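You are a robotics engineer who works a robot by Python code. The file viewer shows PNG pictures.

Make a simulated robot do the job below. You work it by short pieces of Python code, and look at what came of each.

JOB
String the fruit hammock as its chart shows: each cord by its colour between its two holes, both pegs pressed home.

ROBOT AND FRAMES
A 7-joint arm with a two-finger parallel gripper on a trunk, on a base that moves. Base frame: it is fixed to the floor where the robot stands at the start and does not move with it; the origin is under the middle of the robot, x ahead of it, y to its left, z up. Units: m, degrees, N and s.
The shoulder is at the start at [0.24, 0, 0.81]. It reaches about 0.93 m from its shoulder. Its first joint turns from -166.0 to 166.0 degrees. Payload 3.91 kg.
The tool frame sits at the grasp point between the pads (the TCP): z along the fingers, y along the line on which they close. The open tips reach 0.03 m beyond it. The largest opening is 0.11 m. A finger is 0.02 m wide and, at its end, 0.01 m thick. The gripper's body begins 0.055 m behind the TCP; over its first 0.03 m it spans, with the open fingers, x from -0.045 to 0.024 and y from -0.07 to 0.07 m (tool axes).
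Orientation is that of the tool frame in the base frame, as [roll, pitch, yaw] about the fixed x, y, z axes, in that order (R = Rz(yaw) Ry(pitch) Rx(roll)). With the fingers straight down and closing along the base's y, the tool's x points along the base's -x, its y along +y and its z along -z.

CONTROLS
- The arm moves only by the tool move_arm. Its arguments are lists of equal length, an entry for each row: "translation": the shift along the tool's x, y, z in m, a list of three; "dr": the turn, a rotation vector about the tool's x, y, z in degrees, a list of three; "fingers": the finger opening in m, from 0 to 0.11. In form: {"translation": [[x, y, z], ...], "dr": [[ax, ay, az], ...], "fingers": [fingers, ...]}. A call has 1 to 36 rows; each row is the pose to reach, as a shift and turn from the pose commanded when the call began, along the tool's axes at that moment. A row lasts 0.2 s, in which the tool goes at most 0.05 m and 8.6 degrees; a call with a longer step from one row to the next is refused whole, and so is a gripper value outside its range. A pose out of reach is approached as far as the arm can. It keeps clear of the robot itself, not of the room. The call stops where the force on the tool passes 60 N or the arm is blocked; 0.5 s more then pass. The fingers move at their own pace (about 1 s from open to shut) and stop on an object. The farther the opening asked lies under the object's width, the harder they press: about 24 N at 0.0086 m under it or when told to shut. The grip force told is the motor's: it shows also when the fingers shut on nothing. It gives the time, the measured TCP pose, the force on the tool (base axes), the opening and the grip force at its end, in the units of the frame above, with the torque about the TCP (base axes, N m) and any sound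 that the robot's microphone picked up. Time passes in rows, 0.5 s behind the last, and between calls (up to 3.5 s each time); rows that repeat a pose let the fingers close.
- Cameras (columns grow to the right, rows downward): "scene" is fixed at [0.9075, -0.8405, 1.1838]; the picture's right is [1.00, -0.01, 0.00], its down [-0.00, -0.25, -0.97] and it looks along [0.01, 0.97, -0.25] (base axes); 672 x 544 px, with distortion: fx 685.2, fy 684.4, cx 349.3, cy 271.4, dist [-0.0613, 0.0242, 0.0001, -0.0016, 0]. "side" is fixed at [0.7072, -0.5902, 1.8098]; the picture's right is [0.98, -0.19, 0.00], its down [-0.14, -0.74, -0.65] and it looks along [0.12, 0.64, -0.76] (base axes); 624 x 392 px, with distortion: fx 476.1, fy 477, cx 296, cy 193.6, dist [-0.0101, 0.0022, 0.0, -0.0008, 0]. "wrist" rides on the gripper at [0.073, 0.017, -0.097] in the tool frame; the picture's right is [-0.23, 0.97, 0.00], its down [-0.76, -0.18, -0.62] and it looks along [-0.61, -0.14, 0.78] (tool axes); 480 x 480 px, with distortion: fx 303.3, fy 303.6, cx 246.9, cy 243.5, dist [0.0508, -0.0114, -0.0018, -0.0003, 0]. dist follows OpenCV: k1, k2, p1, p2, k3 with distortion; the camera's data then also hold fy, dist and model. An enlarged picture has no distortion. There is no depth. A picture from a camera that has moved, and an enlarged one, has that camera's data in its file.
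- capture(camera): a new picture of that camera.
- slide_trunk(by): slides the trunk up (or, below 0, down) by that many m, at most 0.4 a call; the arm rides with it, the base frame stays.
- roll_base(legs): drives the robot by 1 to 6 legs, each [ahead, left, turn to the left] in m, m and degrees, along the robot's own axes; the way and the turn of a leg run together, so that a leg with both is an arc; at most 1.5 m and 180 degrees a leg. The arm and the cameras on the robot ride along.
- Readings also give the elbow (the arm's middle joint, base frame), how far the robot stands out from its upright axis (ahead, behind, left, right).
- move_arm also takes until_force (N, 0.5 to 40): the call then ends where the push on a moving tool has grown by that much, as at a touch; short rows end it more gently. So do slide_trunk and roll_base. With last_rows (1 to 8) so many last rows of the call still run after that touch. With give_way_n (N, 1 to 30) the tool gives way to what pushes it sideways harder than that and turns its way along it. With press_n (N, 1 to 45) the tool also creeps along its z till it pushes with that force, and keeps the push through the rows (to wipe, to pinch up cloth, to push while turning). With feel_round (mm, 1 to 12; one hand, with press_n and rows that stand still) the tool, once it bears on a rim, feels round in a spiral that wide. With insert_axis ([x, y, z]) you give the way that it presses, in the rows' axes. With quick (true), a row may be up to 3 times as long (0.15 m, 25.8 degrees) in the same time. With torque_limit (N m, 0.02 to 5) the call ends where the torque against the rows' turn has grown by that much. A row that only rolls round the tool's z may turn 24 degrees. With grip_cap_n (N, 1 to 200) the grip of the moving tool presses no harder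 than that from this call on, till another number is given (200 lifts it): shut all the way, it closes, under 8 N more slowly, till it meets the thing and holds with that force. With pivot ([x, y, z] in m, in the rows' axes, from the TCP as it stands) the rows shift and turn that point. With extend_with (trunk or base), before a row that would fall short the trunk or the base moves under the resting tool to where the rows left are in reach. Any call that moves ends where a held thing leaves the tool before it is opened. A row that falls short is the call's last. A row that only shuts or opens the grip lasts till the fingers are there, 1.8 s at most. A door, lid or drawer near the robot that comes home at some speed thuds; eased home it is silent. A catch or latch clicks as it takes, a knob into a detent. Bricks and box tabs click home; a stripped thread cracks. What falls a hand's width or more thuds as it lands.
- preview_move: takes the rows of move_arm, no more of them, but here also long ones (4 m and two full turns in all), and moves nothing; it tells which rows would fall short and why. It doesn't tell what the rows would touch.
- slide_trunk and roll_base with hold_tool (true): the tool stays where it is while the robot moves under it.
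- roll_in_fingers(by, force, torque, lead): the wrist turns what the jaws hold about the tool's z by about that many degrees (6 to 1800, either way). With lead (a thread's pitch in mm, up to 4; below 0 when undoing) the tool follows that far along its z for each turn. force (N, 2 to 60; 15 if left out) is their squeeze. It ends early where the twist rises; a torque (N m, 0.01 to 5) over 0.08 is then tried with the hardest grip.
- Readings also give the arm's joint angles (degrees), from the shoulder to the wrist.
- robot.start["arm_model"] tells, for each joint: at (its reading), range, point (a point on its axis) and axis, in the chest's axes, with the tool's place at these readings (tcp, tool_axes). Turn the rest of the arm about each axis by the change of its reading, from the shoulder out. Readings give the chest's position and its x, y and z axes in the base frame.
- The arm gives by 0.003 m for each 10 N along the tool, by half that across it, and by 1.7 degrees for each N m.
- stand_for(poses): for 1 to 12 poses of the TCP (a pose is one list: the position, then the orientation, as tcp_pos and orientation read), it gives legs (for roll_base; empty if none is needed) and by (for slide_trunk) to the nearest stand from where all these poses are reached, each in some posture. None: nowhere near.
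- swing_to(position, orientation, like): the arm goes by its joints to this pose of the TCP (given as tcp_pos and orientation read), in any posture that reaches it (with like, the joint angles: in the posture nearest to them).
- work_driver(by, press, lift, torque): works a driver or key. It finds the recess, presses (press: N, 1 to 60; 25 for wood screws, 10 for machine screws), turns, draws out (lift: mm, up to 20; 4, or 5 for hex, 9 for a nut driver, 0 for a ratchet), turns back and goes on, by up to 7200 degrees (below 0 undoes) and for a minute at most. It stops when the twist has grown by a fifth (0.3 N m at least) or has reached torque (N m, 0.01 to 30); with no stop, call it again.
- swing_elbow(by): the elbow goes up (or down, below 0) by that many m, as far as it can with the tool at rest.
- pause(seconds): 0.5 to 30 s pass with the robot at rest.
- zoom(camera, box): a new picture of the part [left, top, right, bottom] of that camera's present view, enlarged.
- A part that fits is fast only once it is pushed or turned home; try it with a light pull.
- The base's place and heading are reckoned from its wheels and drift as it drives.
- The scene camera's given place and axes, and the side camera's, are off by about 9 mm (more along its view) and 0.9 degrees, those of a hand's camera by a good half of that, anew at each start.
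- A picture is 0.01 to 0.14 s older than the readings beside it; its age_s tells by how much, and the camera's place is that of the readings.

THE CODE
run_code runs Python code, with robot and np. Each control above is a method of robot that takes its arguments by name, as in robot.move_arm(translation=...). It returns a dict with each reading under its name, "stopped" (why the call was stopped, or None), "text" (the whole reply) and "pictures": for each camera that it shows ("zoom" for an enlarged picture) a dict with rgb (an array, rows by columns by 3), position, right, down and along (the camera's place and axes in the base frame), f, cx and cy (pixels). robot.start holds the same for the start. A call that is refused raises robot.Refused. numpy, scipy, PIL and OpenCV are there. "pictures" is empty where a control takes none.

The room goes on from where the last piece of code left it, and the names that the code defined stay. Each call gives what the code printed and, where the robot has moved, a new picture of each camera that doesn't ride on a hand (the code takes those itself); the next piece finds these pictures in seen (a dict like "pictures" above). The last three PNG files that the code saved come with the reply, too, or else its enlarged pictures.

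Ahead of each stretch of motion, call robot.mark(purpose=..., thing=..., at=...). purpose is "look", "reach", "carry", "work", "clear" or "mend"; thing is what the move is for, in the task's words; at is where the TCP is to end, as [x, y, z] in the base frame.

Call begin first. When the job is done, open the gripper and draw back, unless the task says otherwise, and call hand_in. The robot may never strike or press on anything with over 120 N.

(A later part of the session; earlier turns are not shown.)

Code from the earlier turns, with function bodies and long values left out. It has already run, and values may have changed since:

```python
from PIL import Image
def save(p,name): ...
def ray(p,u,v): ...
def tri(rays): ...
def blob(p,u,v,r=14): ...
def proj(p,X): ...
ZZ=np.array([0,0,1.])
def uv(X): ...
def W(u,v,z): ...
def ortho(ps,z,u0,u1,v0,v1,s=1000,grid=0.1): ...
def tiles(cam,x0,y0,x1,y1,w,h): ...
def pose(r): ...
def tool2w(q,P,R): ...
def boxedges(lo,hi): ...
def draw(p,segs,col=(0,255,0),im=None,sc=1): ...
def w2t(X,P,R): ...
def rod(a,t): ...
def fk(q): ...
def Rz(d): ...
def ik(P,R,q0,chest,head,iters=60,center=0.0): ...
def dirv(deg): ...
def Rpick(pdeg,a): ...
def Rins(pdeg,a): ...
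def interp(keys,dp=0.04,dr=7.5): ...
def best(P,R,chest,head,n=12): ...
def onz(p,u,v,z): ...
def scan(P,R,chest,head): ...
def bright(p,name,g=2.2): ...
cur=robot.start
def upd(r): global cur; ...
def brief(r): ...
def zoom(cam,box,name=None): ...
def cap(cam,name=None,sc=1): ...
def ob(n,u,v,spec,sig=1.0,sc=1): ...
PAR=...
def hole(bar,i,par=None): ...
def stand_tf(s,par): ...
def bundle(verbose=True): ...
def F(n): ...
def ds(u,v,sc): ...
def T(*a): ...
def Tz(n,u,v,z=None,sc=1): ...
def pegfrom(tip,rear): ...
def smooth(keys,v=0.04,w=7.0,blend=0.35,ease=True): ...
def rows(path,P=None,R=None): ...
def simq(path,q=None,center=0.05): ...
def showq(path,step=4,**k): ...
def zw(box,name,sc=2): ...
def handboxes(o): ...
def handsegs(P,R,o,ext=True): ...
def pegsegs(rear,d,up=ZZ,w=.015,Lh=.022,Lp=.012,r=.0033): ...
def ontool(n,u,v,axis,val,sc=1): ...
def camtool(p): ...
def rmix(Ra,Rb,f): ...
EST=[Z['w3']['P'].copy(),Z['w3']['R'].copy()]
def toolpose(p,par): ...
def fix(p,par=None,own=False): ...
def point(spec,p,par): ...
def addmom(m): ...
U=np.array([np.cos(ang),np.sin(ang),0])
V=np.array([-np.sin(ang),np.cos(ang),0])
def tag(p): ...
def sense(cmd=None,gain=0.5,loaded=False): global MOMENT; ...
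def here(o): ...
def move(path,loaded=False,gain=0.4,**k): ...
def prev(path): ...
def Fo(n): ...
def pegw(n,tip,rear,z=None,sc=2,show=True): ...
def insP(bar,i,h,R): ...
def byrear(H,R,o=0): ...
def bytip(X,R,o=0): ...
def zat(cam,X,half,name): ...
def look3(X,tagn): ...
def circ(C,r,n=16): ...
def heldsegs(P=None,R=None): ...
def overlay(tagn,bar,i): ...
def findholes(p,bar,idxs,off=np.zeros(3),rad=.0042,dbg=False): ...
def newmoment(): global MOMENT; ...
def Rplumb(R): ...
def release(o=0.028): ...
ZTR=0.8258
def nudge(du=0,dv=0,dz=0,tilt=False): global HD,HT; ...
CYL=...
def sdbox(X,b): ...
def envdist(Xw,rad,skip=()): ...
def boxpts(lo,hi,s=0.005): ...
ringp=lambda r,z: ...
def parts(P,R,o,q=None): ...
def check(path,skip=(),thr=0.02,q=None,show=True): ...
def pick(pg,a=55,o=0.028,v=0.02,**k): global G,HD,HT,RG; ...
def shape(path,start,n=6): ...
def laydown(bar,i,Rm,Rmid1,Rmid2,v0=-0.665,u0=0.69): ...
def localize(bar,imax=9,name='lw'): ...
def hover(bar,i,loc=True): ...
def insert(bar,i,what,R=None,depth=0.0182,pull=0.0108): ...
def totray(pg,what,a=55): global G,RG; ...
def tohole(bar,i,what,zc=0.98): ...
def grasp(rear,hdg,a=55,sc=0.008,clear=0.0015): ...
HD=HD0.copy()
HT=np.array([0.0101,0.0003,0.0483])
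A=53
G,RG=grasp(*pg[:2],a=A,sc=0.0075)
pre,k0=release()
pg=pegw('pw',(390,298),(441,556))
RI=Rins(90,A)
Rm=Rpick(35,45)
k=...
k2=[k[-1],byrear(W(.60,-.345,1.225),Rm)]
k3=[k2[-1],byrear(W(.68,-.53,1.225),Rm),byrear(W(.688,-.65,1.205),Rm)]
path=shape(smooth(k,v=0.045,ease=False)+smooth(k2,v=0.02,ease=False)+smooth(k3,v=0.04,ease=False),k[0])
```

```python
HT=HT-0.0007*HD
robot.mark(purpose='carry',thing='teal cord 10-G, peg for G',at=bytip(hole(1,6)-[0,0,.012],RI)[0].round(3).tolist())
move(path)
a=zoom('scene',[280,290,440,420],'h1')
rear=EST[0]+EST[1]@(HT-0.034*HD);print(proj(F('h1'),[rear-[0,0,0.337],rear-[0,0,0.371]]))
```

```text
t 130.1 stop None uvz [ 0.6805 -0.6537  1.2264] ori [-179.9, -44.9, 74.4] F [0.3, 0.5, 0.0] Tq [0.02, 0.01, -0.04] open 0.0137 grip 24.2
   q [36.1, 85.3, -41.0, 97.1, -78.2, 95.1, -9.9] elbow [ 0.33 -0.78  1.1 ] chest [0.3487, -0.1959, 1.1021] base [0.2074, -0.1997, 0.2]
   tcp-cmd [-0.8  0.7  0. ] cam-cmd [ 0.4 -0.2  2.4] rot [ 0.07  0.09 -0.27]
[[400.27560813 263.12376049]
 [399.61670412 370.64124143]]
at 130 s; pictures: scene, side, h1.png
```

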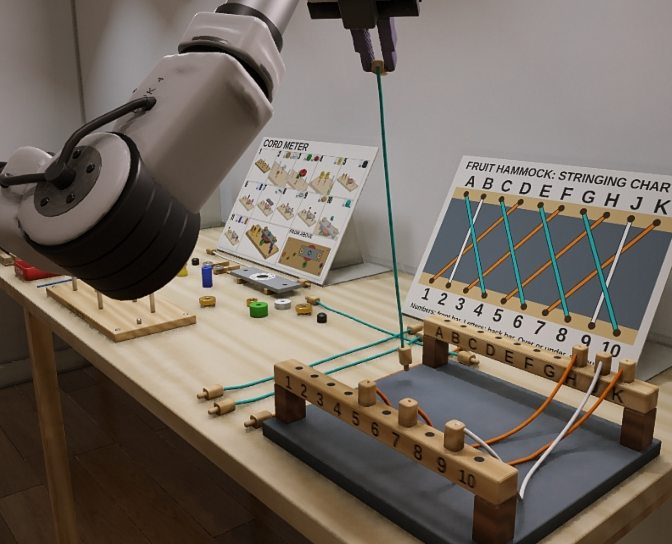

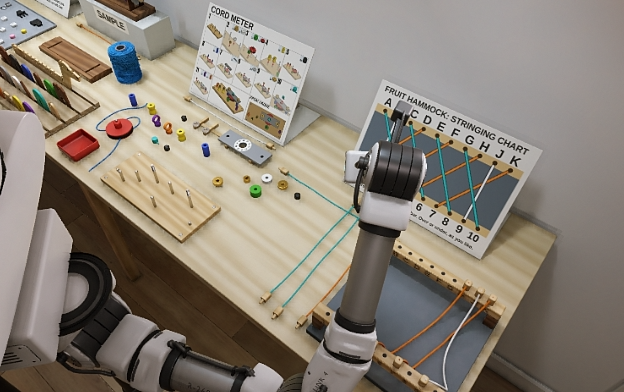

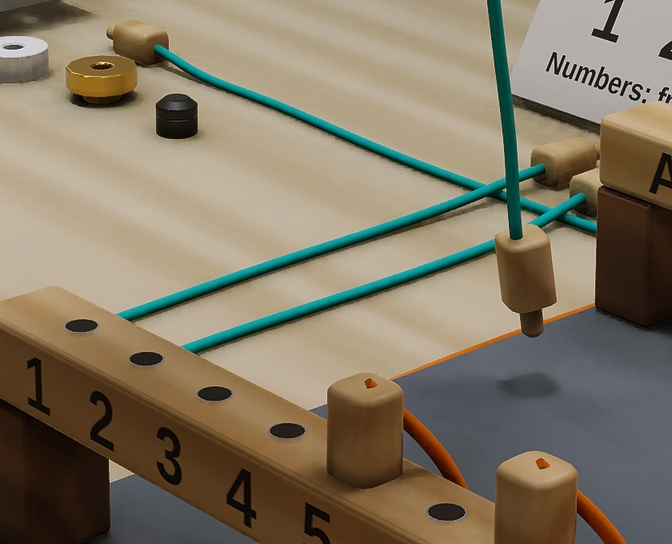

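```python
def laydown(bar,i,Rm,Rmid1,Rmid2,v0=-0.655,u0=0.688):
    H=hole(bar,i);h=uv(H)
    return [here(0),byrear(W(u0,v0-.005,1.185),Rm),byrear(W(u0,v0-.135,1.16),Rmid1),byrear(W(u0,v0-.235,1.095),Rmid2),byrear(W(u0+.35*(h[0]-u0),min(h[1],v0-.235)*.6+h[1]*.4,1.02),Rpick(88,-25)),bytip(H+[0,0,.045],RI),bytip(H+[0,0,.008],RI)]
path=smooth(laydown(1,6,Rm,Rpick(52,28),Rpick(70,5),v0=-0.652),v=0.028)
check(path)
move(path)
hover(1,6)
```

```text
rows 21 close: finger-peg1_8 19mm@20
  q end [  16.   99. -104.   68. -112.   89.  -76.] min margins [123.  16.  43.  49.  52.   8.  84.] max err 0.0 max step 9.0 elbow end [ 0.45 -0.71  1.15]
t 137.9 stop None uvz [ 0.8063 -0.8075  0.9376] ori [-179.8, 36.9, 129.9] F [0.3, -0.2, 0.6] Tq [0.01, -0.01, -0.03] open 0.0137 grip 24.1
   q [15.8, 98.0, -102.0, 67.4, -114.1, 89.9, -77.3] elbow [ 0.45 -0.71  1.14] chest [0.349, -0.1966, 1.0993] base [0.2074, -0.1997, 0.2]
   tcp-cmd [ 0.6 -0.9 -0. ] cam-cmd [1.5 0.2 0.6] rot [0.05 0.17 0.01]
   holes [4, 5, 6] shift mm [ 1.58  0.29 -0.68] res [ 0.2 -0.1 -0.2  0.   0.   0.1  0.7  0.8 -0.5]
tip-hole mm [1.93 0.16 7.42] axis [-0.001  0.    -1.   ]
at 138 s; pictures: scene, side, Qd.png, ov.png
```

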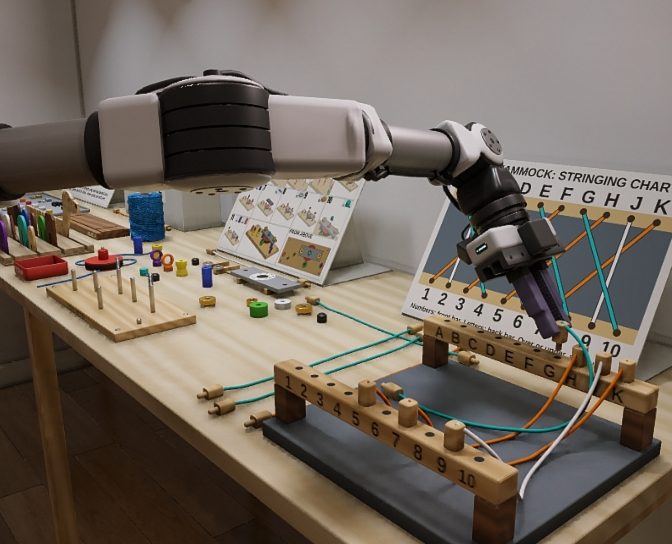

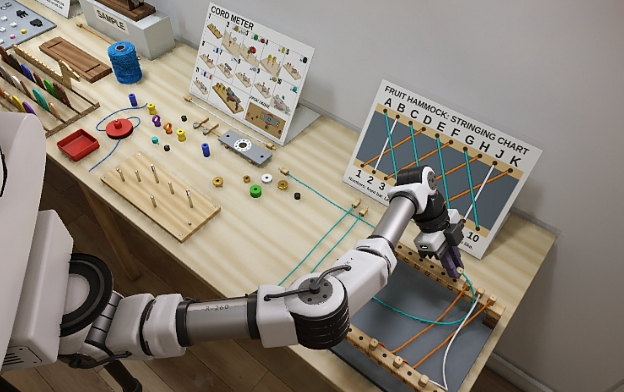

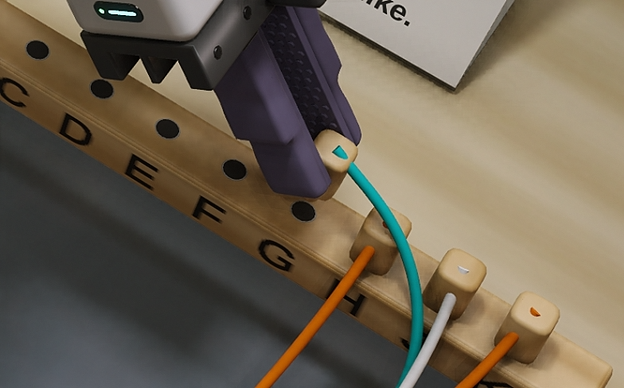

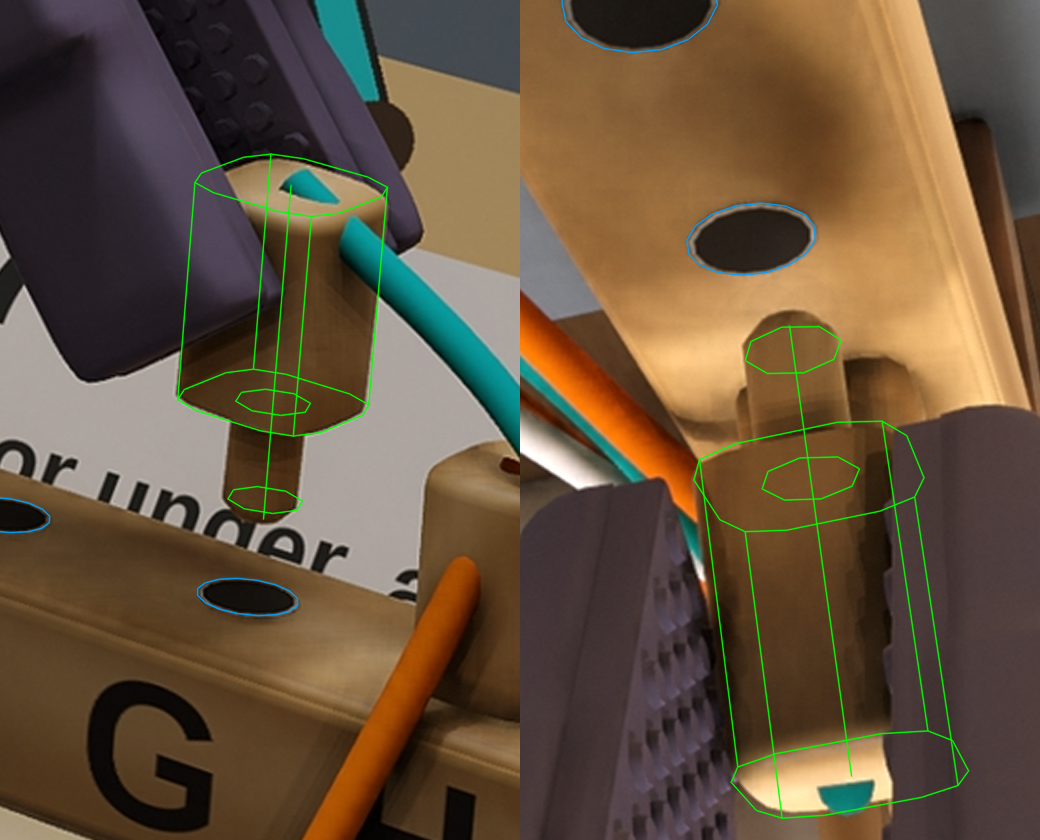

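```python
nudge(-0.05,0.3,0)
r=insert(1,6,'teal cord 10-G, peg into G')
a=zoom('scene',[355,365,455,430],'fs')
```

```text
t 140.5 stop None uvz [ 0.8046 -0.8084  0.9172] ori [179.8, 36.8, 129.7] F [1.1, 0.1, -6.2] Tq [0.09, 0.02, 0.03] open 0.0136 grip 23.6
   q [16.3, 96.7, -103.0, 68.4, -115.1, 88.6, -75.7] elbow [ 0.45 -0.72  1.13] chest [0.3496, -0.1967, 1.0985] base [0.2074, -0.1997, 0.2]
    heard snap
   >> mean force: [0.75, 0.04, -5.19] | heard: snap
   tcp-cmd [-1.2 -1.6 -1.6] cam-cmd [ 0.4 -0.5 -2.1] rot [ 0.14 -0.17  0.09]
tip-hole mm [ -0.22  -0.93 -12.71] F [ 0.6 -0.4 -5.2]
at 141 s; pictures: scene, side, Qs.png, fs.png
```

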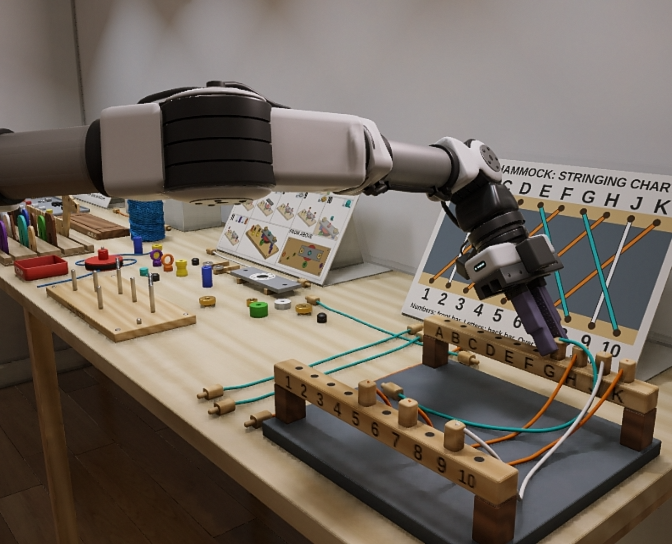

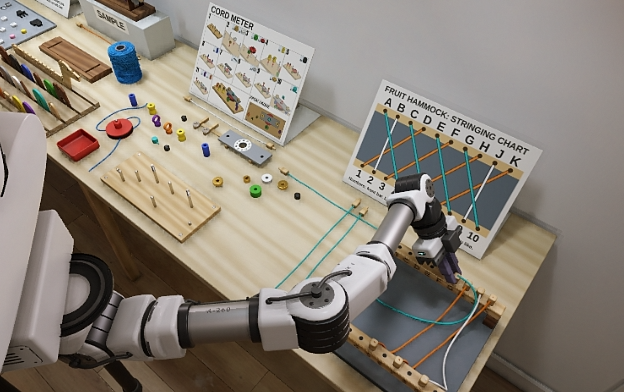

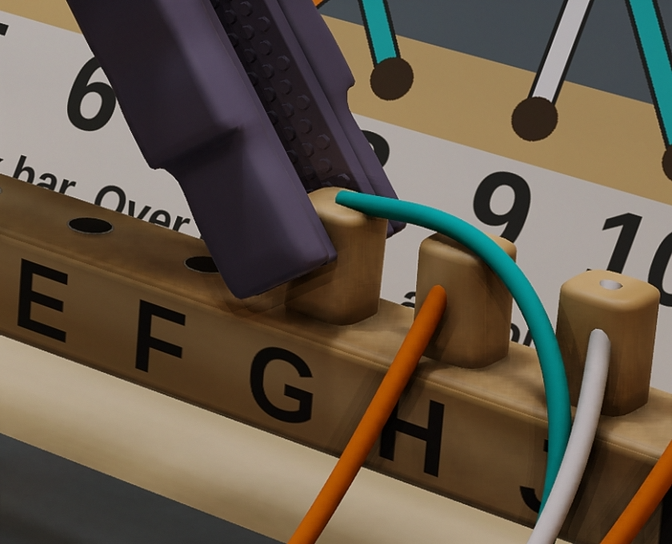

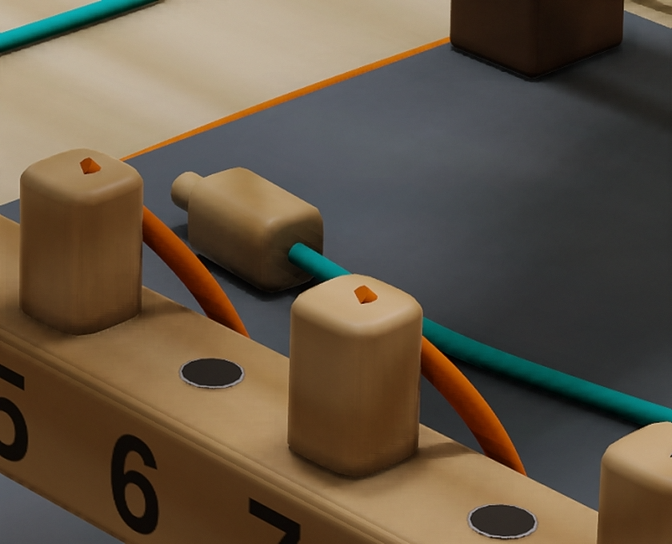

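```python
pg=pegfrom(Tz('fs',175,187,ZTR),Tz('fs',297,251,ZTR));print(uv(pg[0]),pg[1:])
A=57
totray(pg,'teal cord 10-G, second peg',a=A)
```

```text
[ 0.69157717 -0.68822358  0.8258    ] (np.float64(86.75718170459547), np.float64(0.03426813571995214))
rows 18 close: finger-tray 2mm@17, finger-peg1_7 7mm@0, finger-barB 19mm@0, finger-table 20mm@17
  q end [  36.   75.  -90.   64.  -47.   93. -100.] min margins [127.  23.  44.  62.  50.  18.  72.] max err 0.0 max step 6.0 elbow end [ 0.34 -0.77  1.01]
t 146.2 stop None uvz [ 0.6905 -0.7007  0.8797] ori [-179.7, -57.0, 126.7] F [-0.4, -0.4, 0.2] Tq [0.03, -0.02, 0.01] open 0.0316 grip 0.0
   q [35.3, 69.1, -74.9, 65.3, -58.1, 101.1, -92.2] elbow [ 0.34 -0.76  0.98] chest [0.3471, -0.1976, 1.1001] base [0.2074, -0.1997, 0.2]
   tcp-cmd [-0.4 -0.8  0.2] cam-cmd [-0.9 -0.6 -0.1] rot [0.02 0.14 0.37]
at 146 s; pictures: scene, side, pw.png
```

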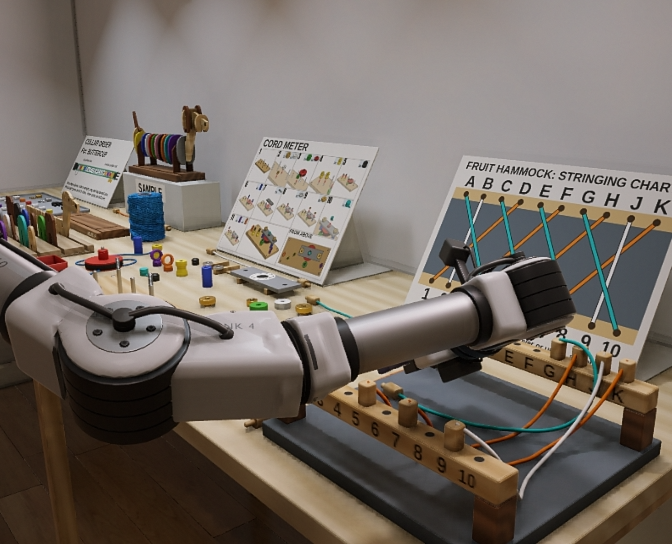

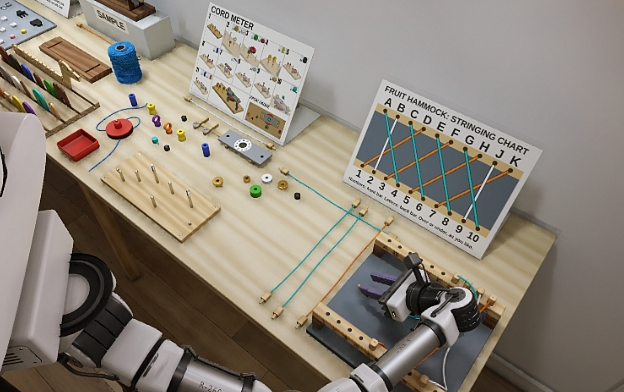

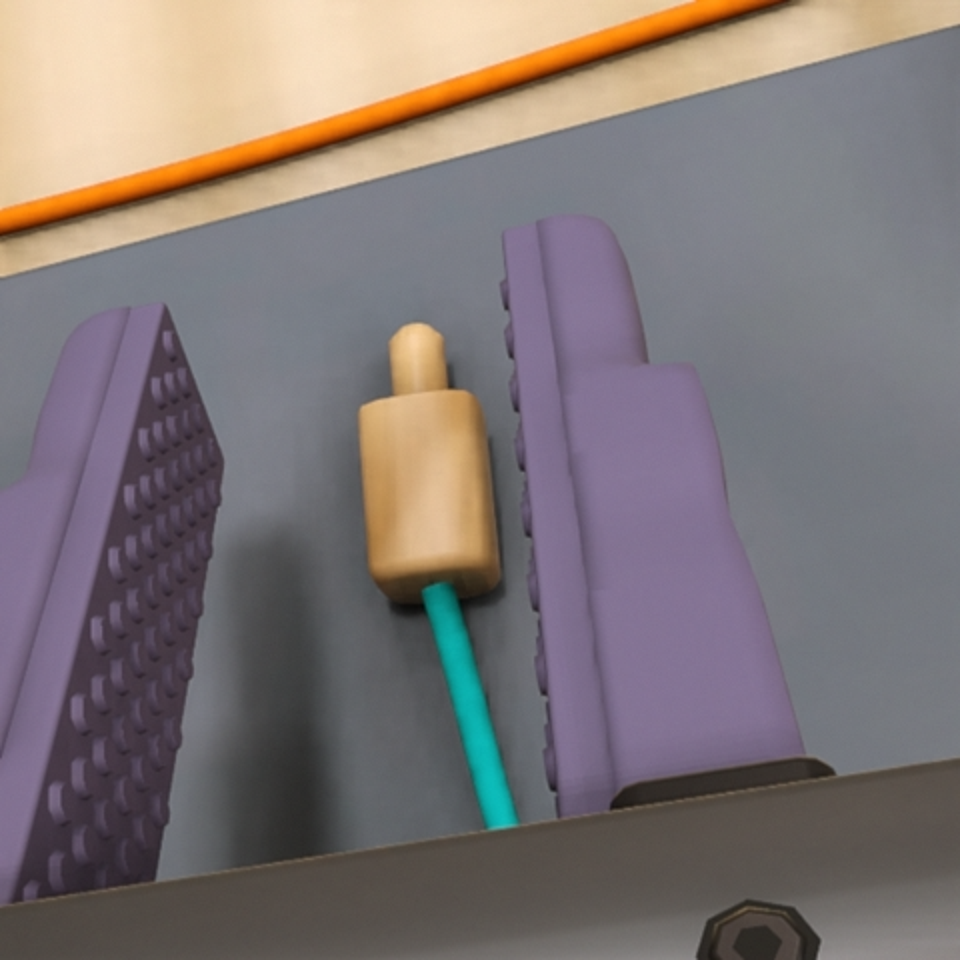

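```python
pg=pegw('pw',(416,323),(440,585),z=ZTR)
G,RG=grasp(*pg[:2],a=A);check(smooth([here(.03),(G,RG,.028)],v=.02),thr=.03)
q=np.array(cur['joint angles']);pts=parts(G,RG,.03,simq([(G,RG,.03)])[0][0])
assert min(v for k_,v in envdist(*pts['fore']).items())>0.012
pick(pg,a=A);RI=Rins(90,A)
assert 0.0125<cur['opening']<0.0155
tohole(0,9,'teal cord 10-G, peg for 10')
```

```text
peg [ 0.6913 -0.6879  0.8258] [8.46047e+01 3.49000e-02]
rows 3 close: finger-tray 2mm@2, finger-table 20mm@2, fore-peg0_7 21mm@2, body-tray 24mm@2, wrist-peg0_9 28mm@2, wrist-peg0_7 28mm@2
  q end [ 37.  70. -82.  65. -55.  95. -95.] min margins [127.  54.  65.  63. 107.  16.  77.] max err 0.0 max step 3.0 elbow end [ 0.33 -0.76  0.98]
t 148.0 stop None uvz [ 0.6899 -0.6988  0.8444] ori [179.7, -56.7, 124.9] F [-0.3, -0.1, -0.1] Tq [-0.02, -0.02, -0.02] open 0.0137 grip 23.8
   q [36.5, 66.2, -76.3, 65.7, -60.6, 98.0, -93.5] elbow [ 0.33 -0.75  0.96] chest [0.3471, -0.1976, 1.1001] base [0.2074, -0.1997, 0.2]
   >> mean force: [-0.08, 0.09, -0.06]
   tcp-cmd [-0.3  0.7 -0.1] cam-cmd [-0.3  0.2  0.7] rot [-0.35 -0.21  0.23]
HT [0.0095 0.0003 0.049 ]
rows 16 close: finger-peg0_9 9mm@15, finger-tray 16mm@0
  q end [  57.  102.  -97.  106. -113.   85.  -78.] min margins [107.  18.  50.  41.  51.  18.  79.] max err 0.0 max step 8.0 elbow end [ 0.21 -0.79  1.17]
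t 151.6 stop None uvz [ 0.5642 -0.8901  0.9395] ori [179.9, 33.3, 129.4] F [-0.5, -0.3, -1.0] Tq [-0.01, -0.02, 0.03] open 0.0137 grip 24.3
   q [57.8, 97.5, -94.1, 106.8, -116.8, 89.7, -79.1] elbow [ 0.21 -0.8   1.14] chest [0.3471, -0.1977, 1.1] base [0.2074, -0.1997, 0.2]
   tcp-cmd [-1.8  1.4 -0.1] cam-cmd [-0.7  2.  -1. ] rot [-0.3  -0.12 -0.27]
   holes [7] shift mm [ 1.08  0.29 -0.51] res [ 0.1 -0.   0.4  0.6 -0.3]
tip-hole mm [0.58 0.87 7.3 ] axis [ 0.001 -0.002 -1.   ]
at 152 s; pictures: scene, side, hw.png, Qd.png, ov.png
```

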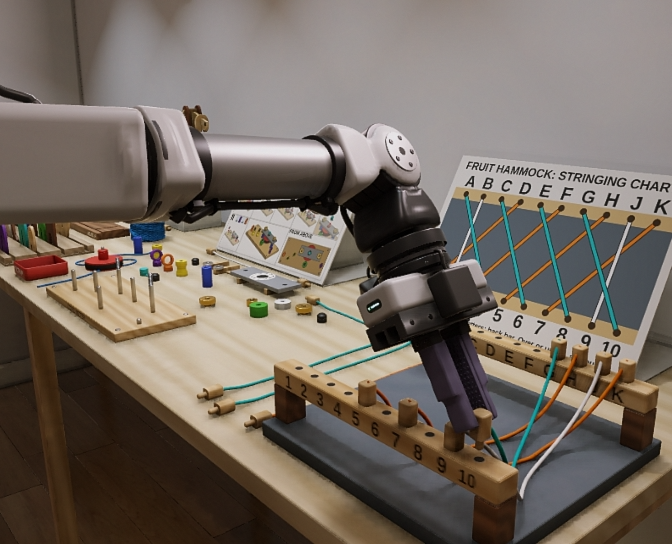

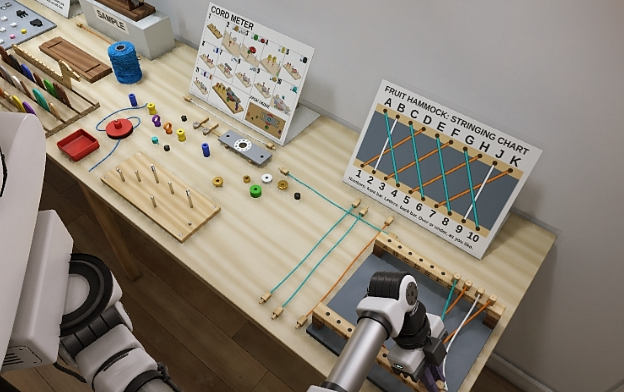

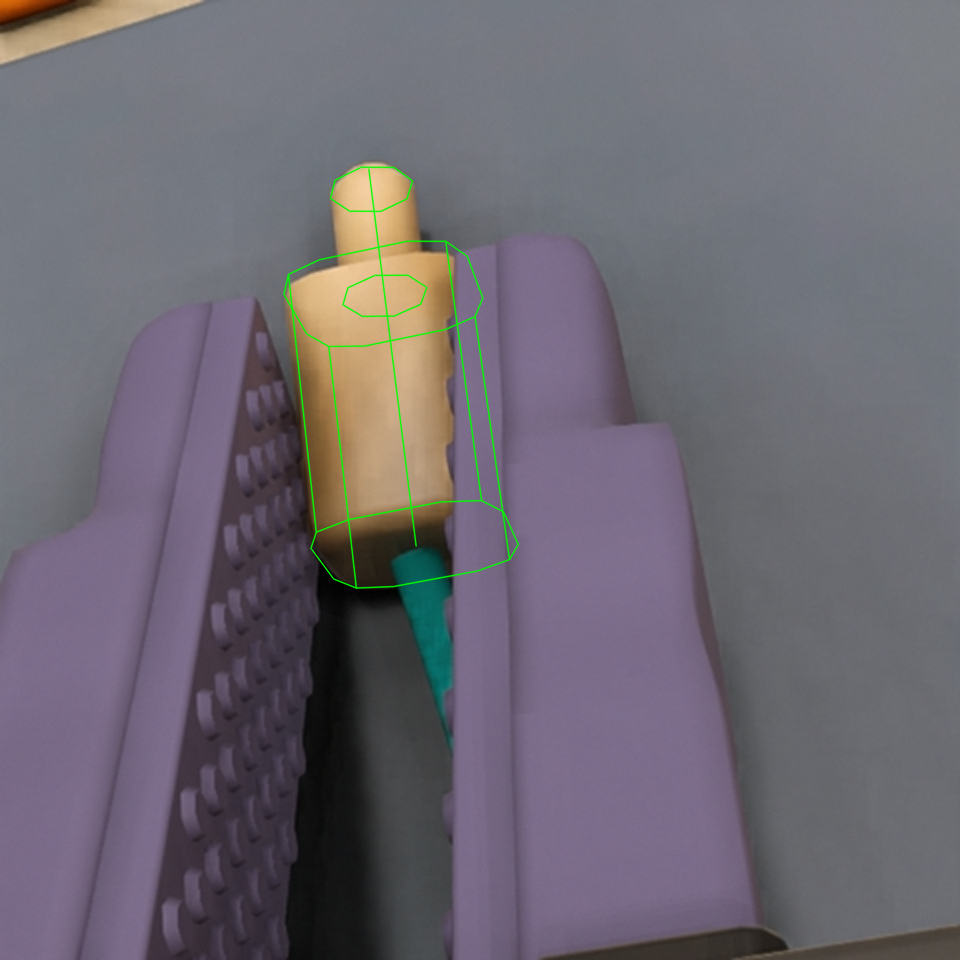

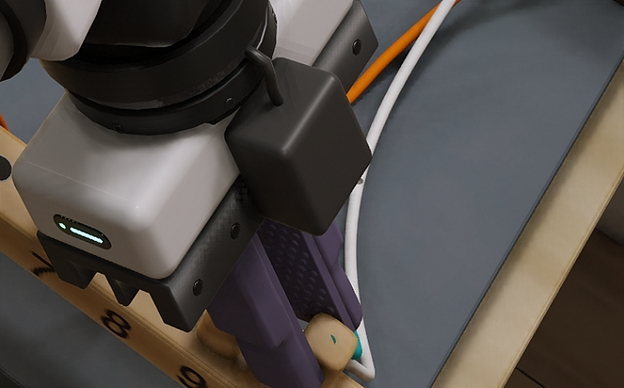

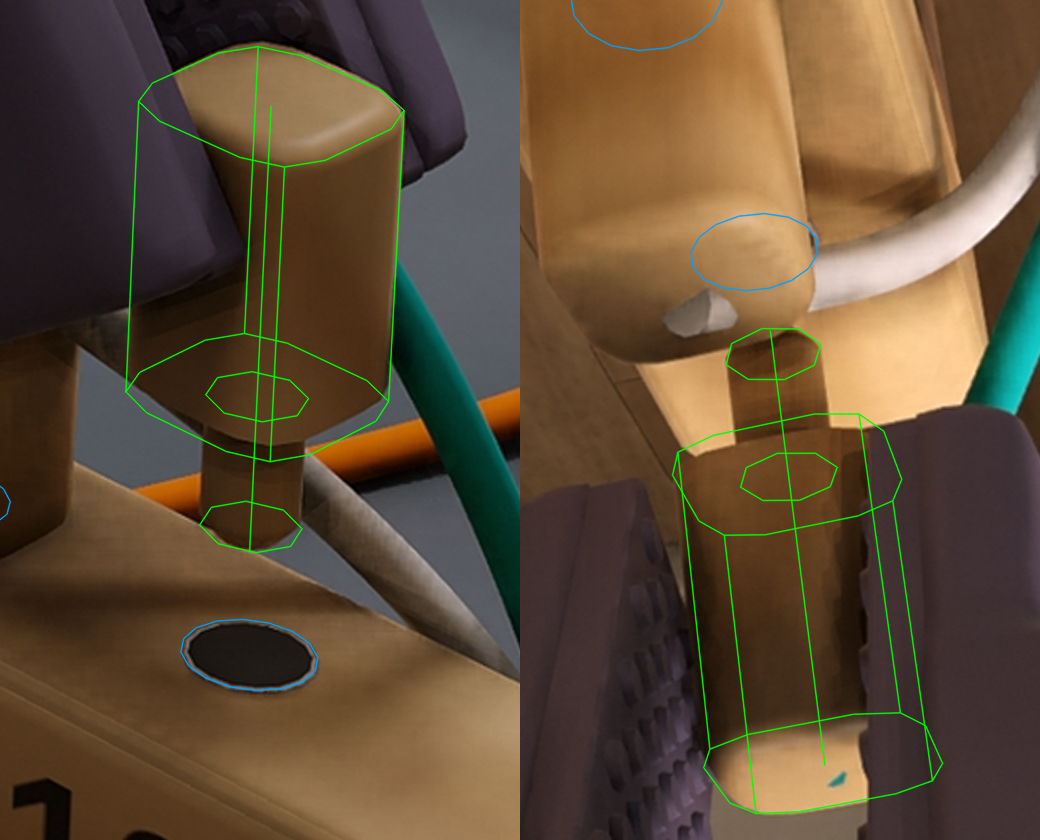

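```python
nudge(0.3,0.2,0.7)
r=insert(0,9,'teal cord 10-G, peg into 10')
a=zoom('side',[240,270,330,340],'p1d');b=zoom('side',[335,185,410,240],'p2d')
```

```text
t 154.2 stop None uvz [ 0.5633 -0.8919  0.919 ] ori [179.3, 32.8, 129.5] F [3.3, 0.9, -1.8] Tq [0.08, -0.1, 0.01] open 0.0137 grip 23.8
   q [58.3, 96.3, -95.8, 106.9, -118.1, 87.6, -79.0] elbow [ 0.2  -0.8   1.14] chest [0.3474, -0.1976, 1.0999] base [0.2074, -0.1997, 0.2]
    heard snap
   >> mean force: [3.12, 0.8, -0.93] | heard: snap
   tcp-cmd [-2.4 -0.2 -1.1] cam-cmd [-0.8 -0.3  0.3] rot [ 0.26 -0.61  0.19]
tip-hole mm [-1.030e+00 -1.000e-02 -1.127e+01] F [ 2.9 -1.4 -0.9]
at 154 s; pictures: scene, side, Qs.png, p1d.png, p2d.png
```

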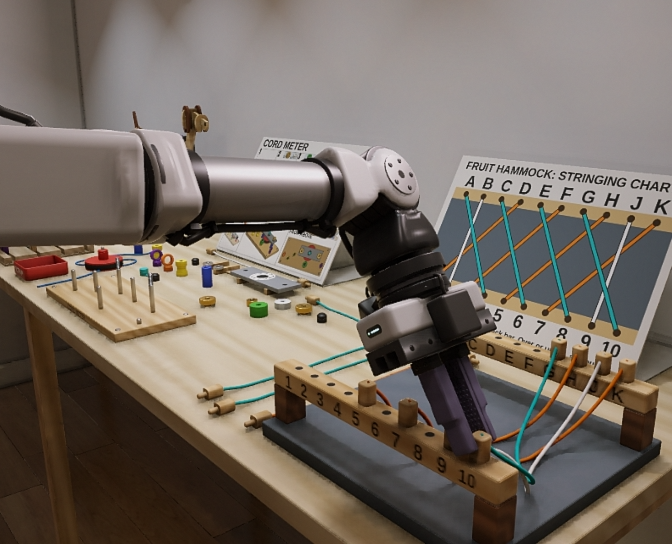

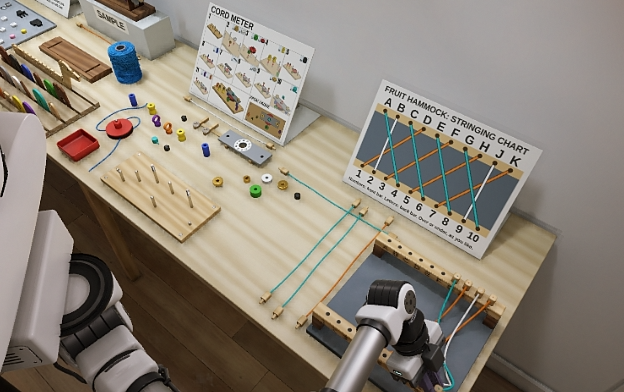

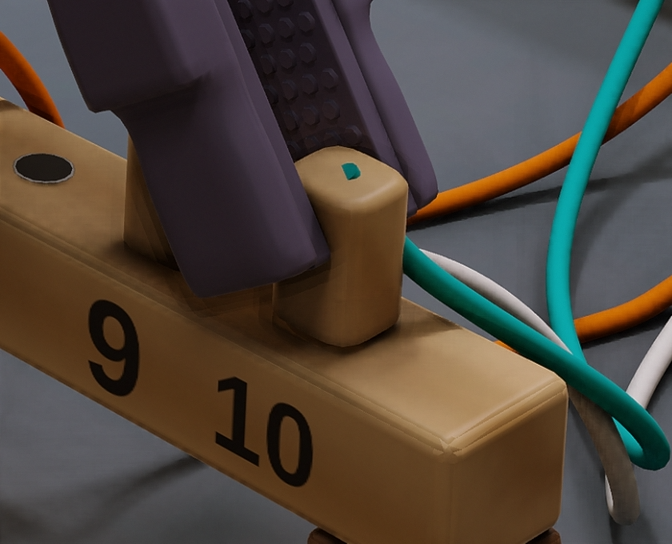

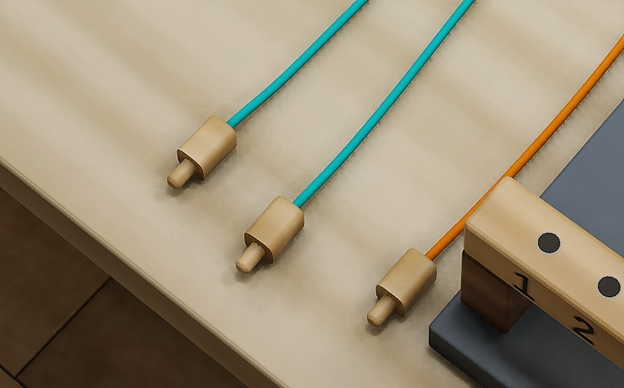

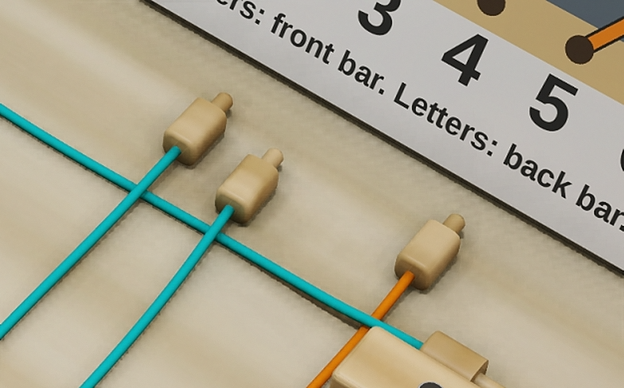

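```python
def seated(bar,i,n='Qs',sc=2):
    H=hole(bar,i);im=draw(F(n),pegsegs(H+[0,0,.022],-ZZ,up=U,w=.0146,Lp=.002),sc=sc)
    c=proj(F(n),H+[0,0,.011])[0]*sc;x=int(max(c[0]-220,0));y=int(max(c[1]-280,0));return im[y:y+560,x:x+440]
Image.fromarray(seated(0,9)).save('z1.png')
```

```text
at 154 s; pictures: z1.png
```

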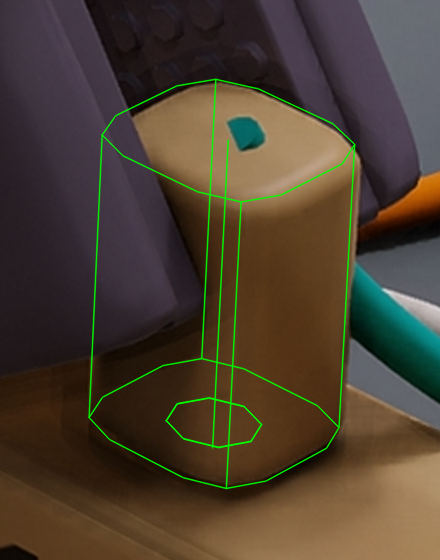

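```python
pg=pegfrom(Tz('p2d',279,152),Tz('p2d',229,210));print(uv(pg[0]),pg[1:])
A=56
G,RG=grasp(*pg[:2],a=A);pre,k0=release()
path=smooth([k0,(EST[0]+[0,0,.06]+.004*V,EST[1],.028),(W(.72,-.68,1.03),Rpick(50,15),.03),(G+[0,0,.12]-.03*U,RG,.03),(G+[0,0,.035],RG,.03)],v=0.045,w=7.8)
check(path+[(G,RG,.022)],thr=.03);prev(pre+path+[(G,RG,.028)])
print([uv(p[0]-EST[0]).round(3).tolist() for p in path[:3]])
```

```text
[ 0.88433198 -0.53434465  0.80752143] (np.float64(1.9766508822587445), np.float64(0.03542851085229973))
rows 22 close: finger-table 2mm@21, finger-peg0_10 8mm@0, finger-peg0_9 11mm@0, body-table 25mm@21, finger-barF 25mm@0, fore-barF 26mm@21
  q end [  25.   66.  -93.   99. -153.   46.   48.] min margins [106.  22.  52.  37.  11.  20.  92.] max err 0.0 max step 13.0 elbow end [ 0.39 -0.72  0.95]
25 every row is in reach
[[0.0, 0.001, 0.022], [0.004, 0.009, 0.059], [0.022, 0.033, 0.067]]
at 154 s; pictures: scene, side
```

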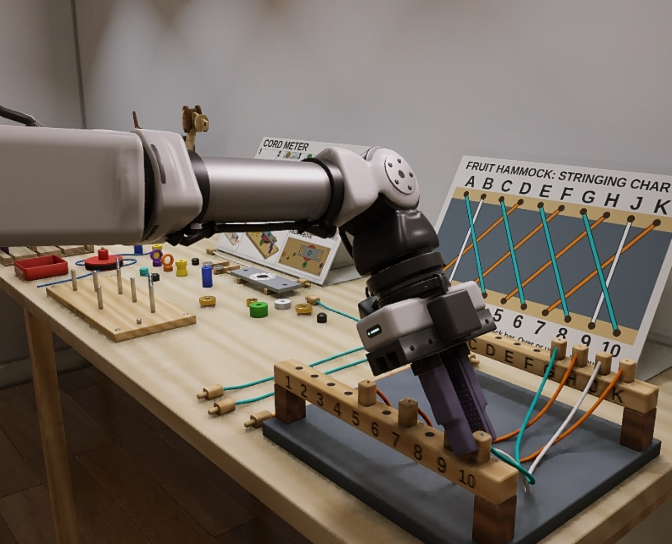

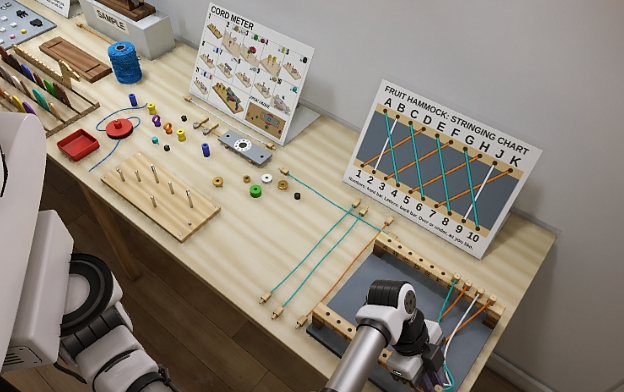

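```python
robot.mark(purpose='reach',thing='teal cord 8-E, first peg',at=G.round(3).tolist())
move(pre+path,gain=0.7)
zw([150,130,340,320],'pw')
check(smooth([here(.03),(G,RG,.022)],v=.02),thr=.04)
a=zoom('scene',[340,320,672,544],'fr')
```

```text
t 159.9 stop None uvz [ 0.8715 -0.536   0.8635] ori [180.0, -55.9, 41.6] F [-0.4, 0.8, 0.1] Tq [0.01, 0.01, -0.01] open 0.0299 grip 0.0
   q [25.3, 64.9, -88.1, 101.6, -149.6, 51.1, 43.7] elbow [ 0.39 -0.72  0.95] chest [0.3486, -0.1974, 1.1021] base [0.2074, -0.1997, 0.2]
   tcp-cmd [-1.6 -1.2  1.9] cam-cmd [-1.6 -1.  -0.4] rot [-0.07  0.03 -0.14]
rows 3 close: finger-table 2mm@2, fore-barF 16mm@2, body-table 25mm@2, fore-postF 33mm@2, body-barB 35mm@0, body-postB 36mm@0, body-tray 40mm@2
  q end [  25.   61.  -90.   99. -153.   48.   43.] min margins [139.  60.  57.  46.  11.  65. 128.] max err 0.0 max step 2.0 elbow end [ 0.38 -0.71  0.93]
at 160 s; pictures: scene, side, pw.png, fr.png
```

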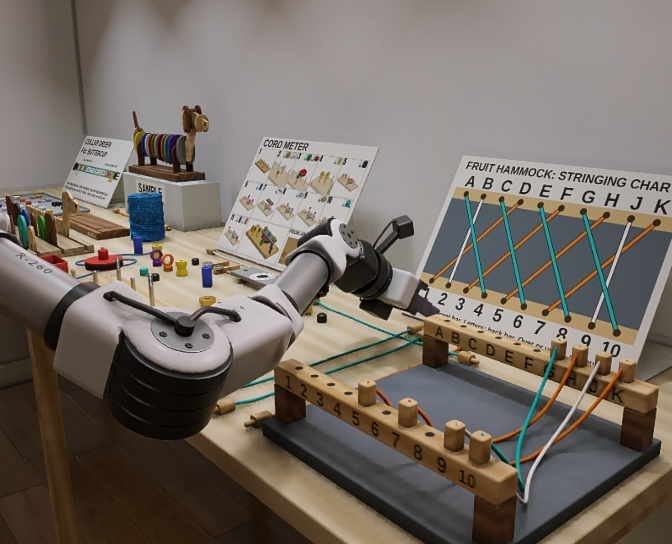

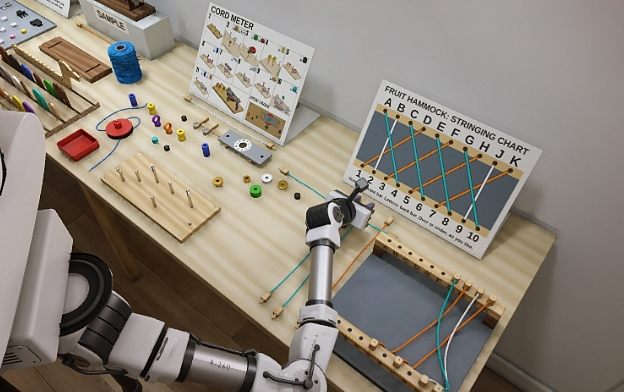

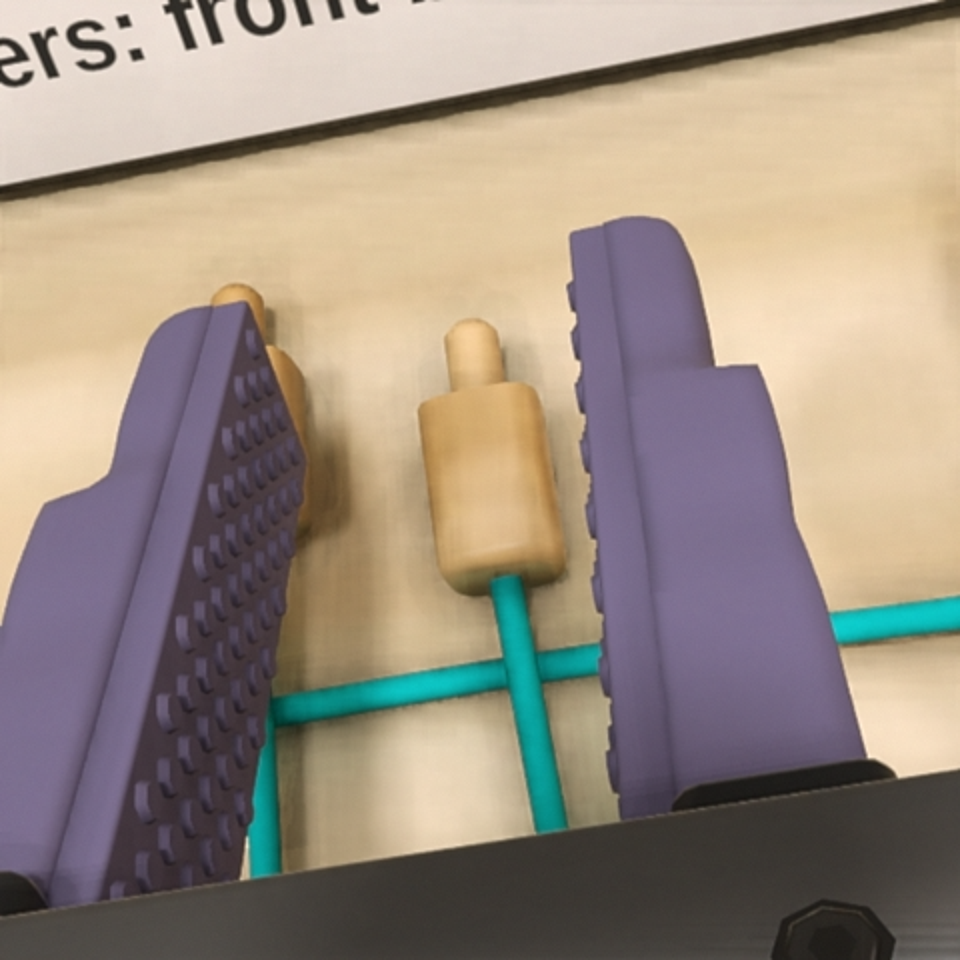

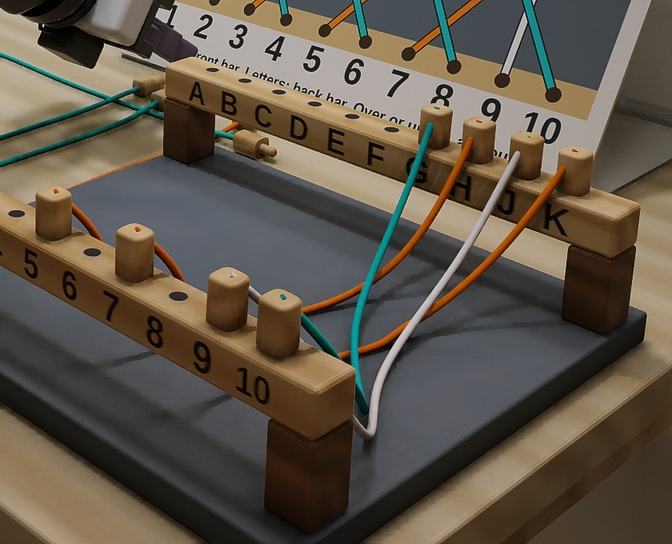

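```python
r=upd(robot.swing_elbow(by=0.07));brief(r);sense((EST[0].copy(),EST[1].copy()),0.6)
zw([150,130,340,320],'pw')
check(smooth([here(.03),(G,RG,.022)],v=.02),thr=.04)
```

```text
t 160.9 stop None uvz [ 0.871  -0.5358  0.8638] ori [180.0, -55.9, 41.6] F [0.2, -0.3, 0.4] Tq [-0.05, -0.01, -0.01] open 0.0299 grip 0.1
   q [24.7, 77.2, -97.5, 101.8, -148.7, 45.2, 57.6] elbow [ 0.4  -0.74  1.01] chest [0.3488, -0.1974, 1.0998] base [0.2074, -0.1997, 0.2]
   tcp-cmd [-1.  -0.3  1.7] cam-cmd [-0.5  0.5 -0.4] rot [ 0.01 -0.01 -0.03]
rows 3 close: finger-table 2mm@2, body-table 25mm@2, fore-barF 34mm@2, body-barB 35mm@0, body-postB 37mm@0, body-tray 40mm@2
  q end [  25.   70.  -96.   99. -153.   45.   53.] min margins [139.  49.  50.  46.  11.  70. 116.] max err 0.0 max step 3.0 elbow end [ 0.39 -0.73  0.97]
at 161 s; pictures: scene, side, pw.png
```

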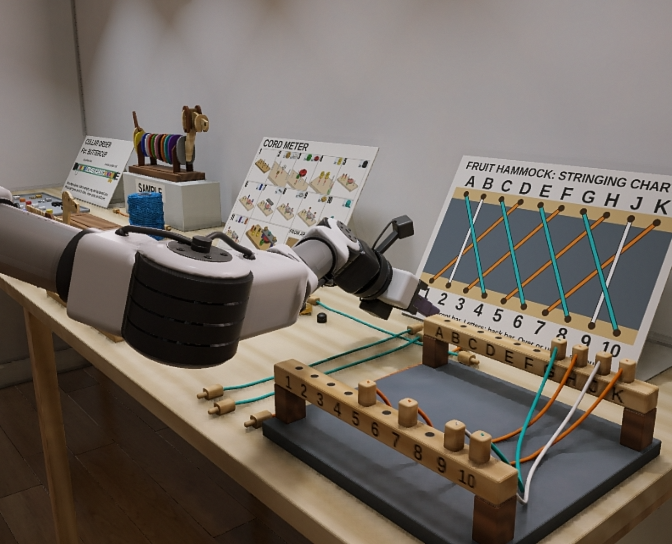

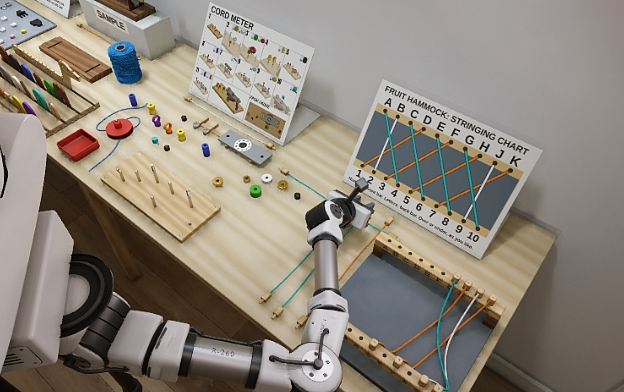

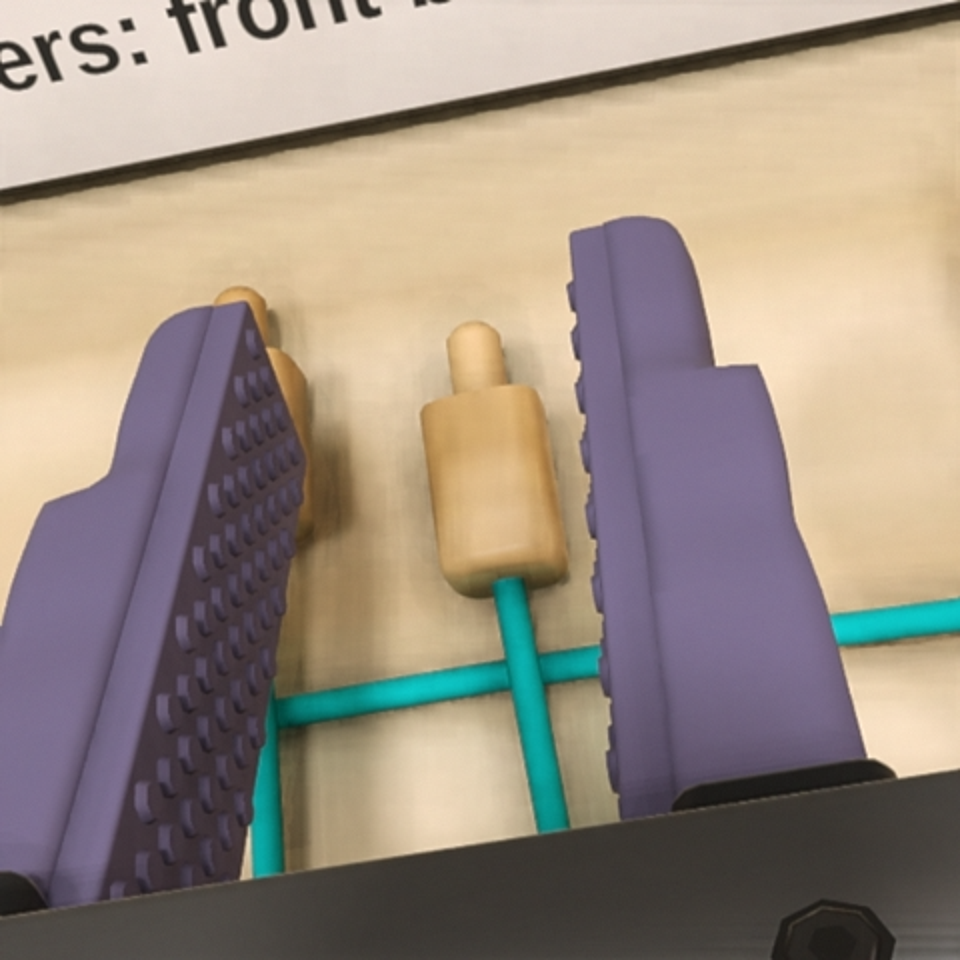

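```python
pg=pegw('pw',(473,322),(508,579))
pick(pg,a=A,o=0.021,v=0.009);RI=Rins(90,A)
assert 0.0125<cur['opening']<0.0155
Rm=Rpick(35,45)
k=[here(0),(EST[0]+[0,0,.07]-.005*U,EST[1],0),byrear(W(.80,-.538,1.02),Rpick(10,52)),byrear(W(.69,-.542,1.115),Rpick(20,47)),byrear(W(.61,-.545,1.15),Rpick(30,45))]
k2=[k[-1],byrear(W(.62,-.545,1.215),Rm)];k3=[k2[-1],byrear(W(.68,-.585,1.215),Rm),byrear(W(.688,-.65,1.203),Rm)]
path=shape(smooth(k,v=0.045,ease=False)+smooth(k2,v=0.02,ease=False)+smooth(k3,v=0.035,ease=False),k[0])
check(path);prev(path)
```

```text
peg [ 0.8841 -0.5345  0.8076] [1.7976 0.0345]
t 162.8 stop None uvz [ 0.8733 -0.5345  0.8278] ori [180.0, -56.1, 41.6] F [0.5, -0.6, 0.3] Tq [-0.02, 0.01, -0.02] open 0.0142 grip 24.0
   q [24.3, 73.4, -99.4, 99.4, -153.1, 43.2, 58.2] elbow [ 0.4  -0.73  0.99] chest [0.3465, -0.1968, 1.0994] base [0.2074, -0.1997, 0.2]
   >> mean force: [-0.26, -0.22, 0.0]
   tcp-cmd [0.6 0.3 1.1] cam-cmd [0.8 1.4 1. ] rot [ 0.02 -0.09 -0.01]
HT [0.0098 0.0003 0.0486]
rows 24 close: finger-table 9mm@0
  q end [ 45.  96. -54.  97. -66.  82. -15.] min margins [113.  28.  49.  22.  12.  33. 116.] max err 0.0 max step 8.0 elbow end [ 0.28 -0.79  1.16]
24 every row is in reach
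at 163 s; pictures: scene, side, hw.png
```

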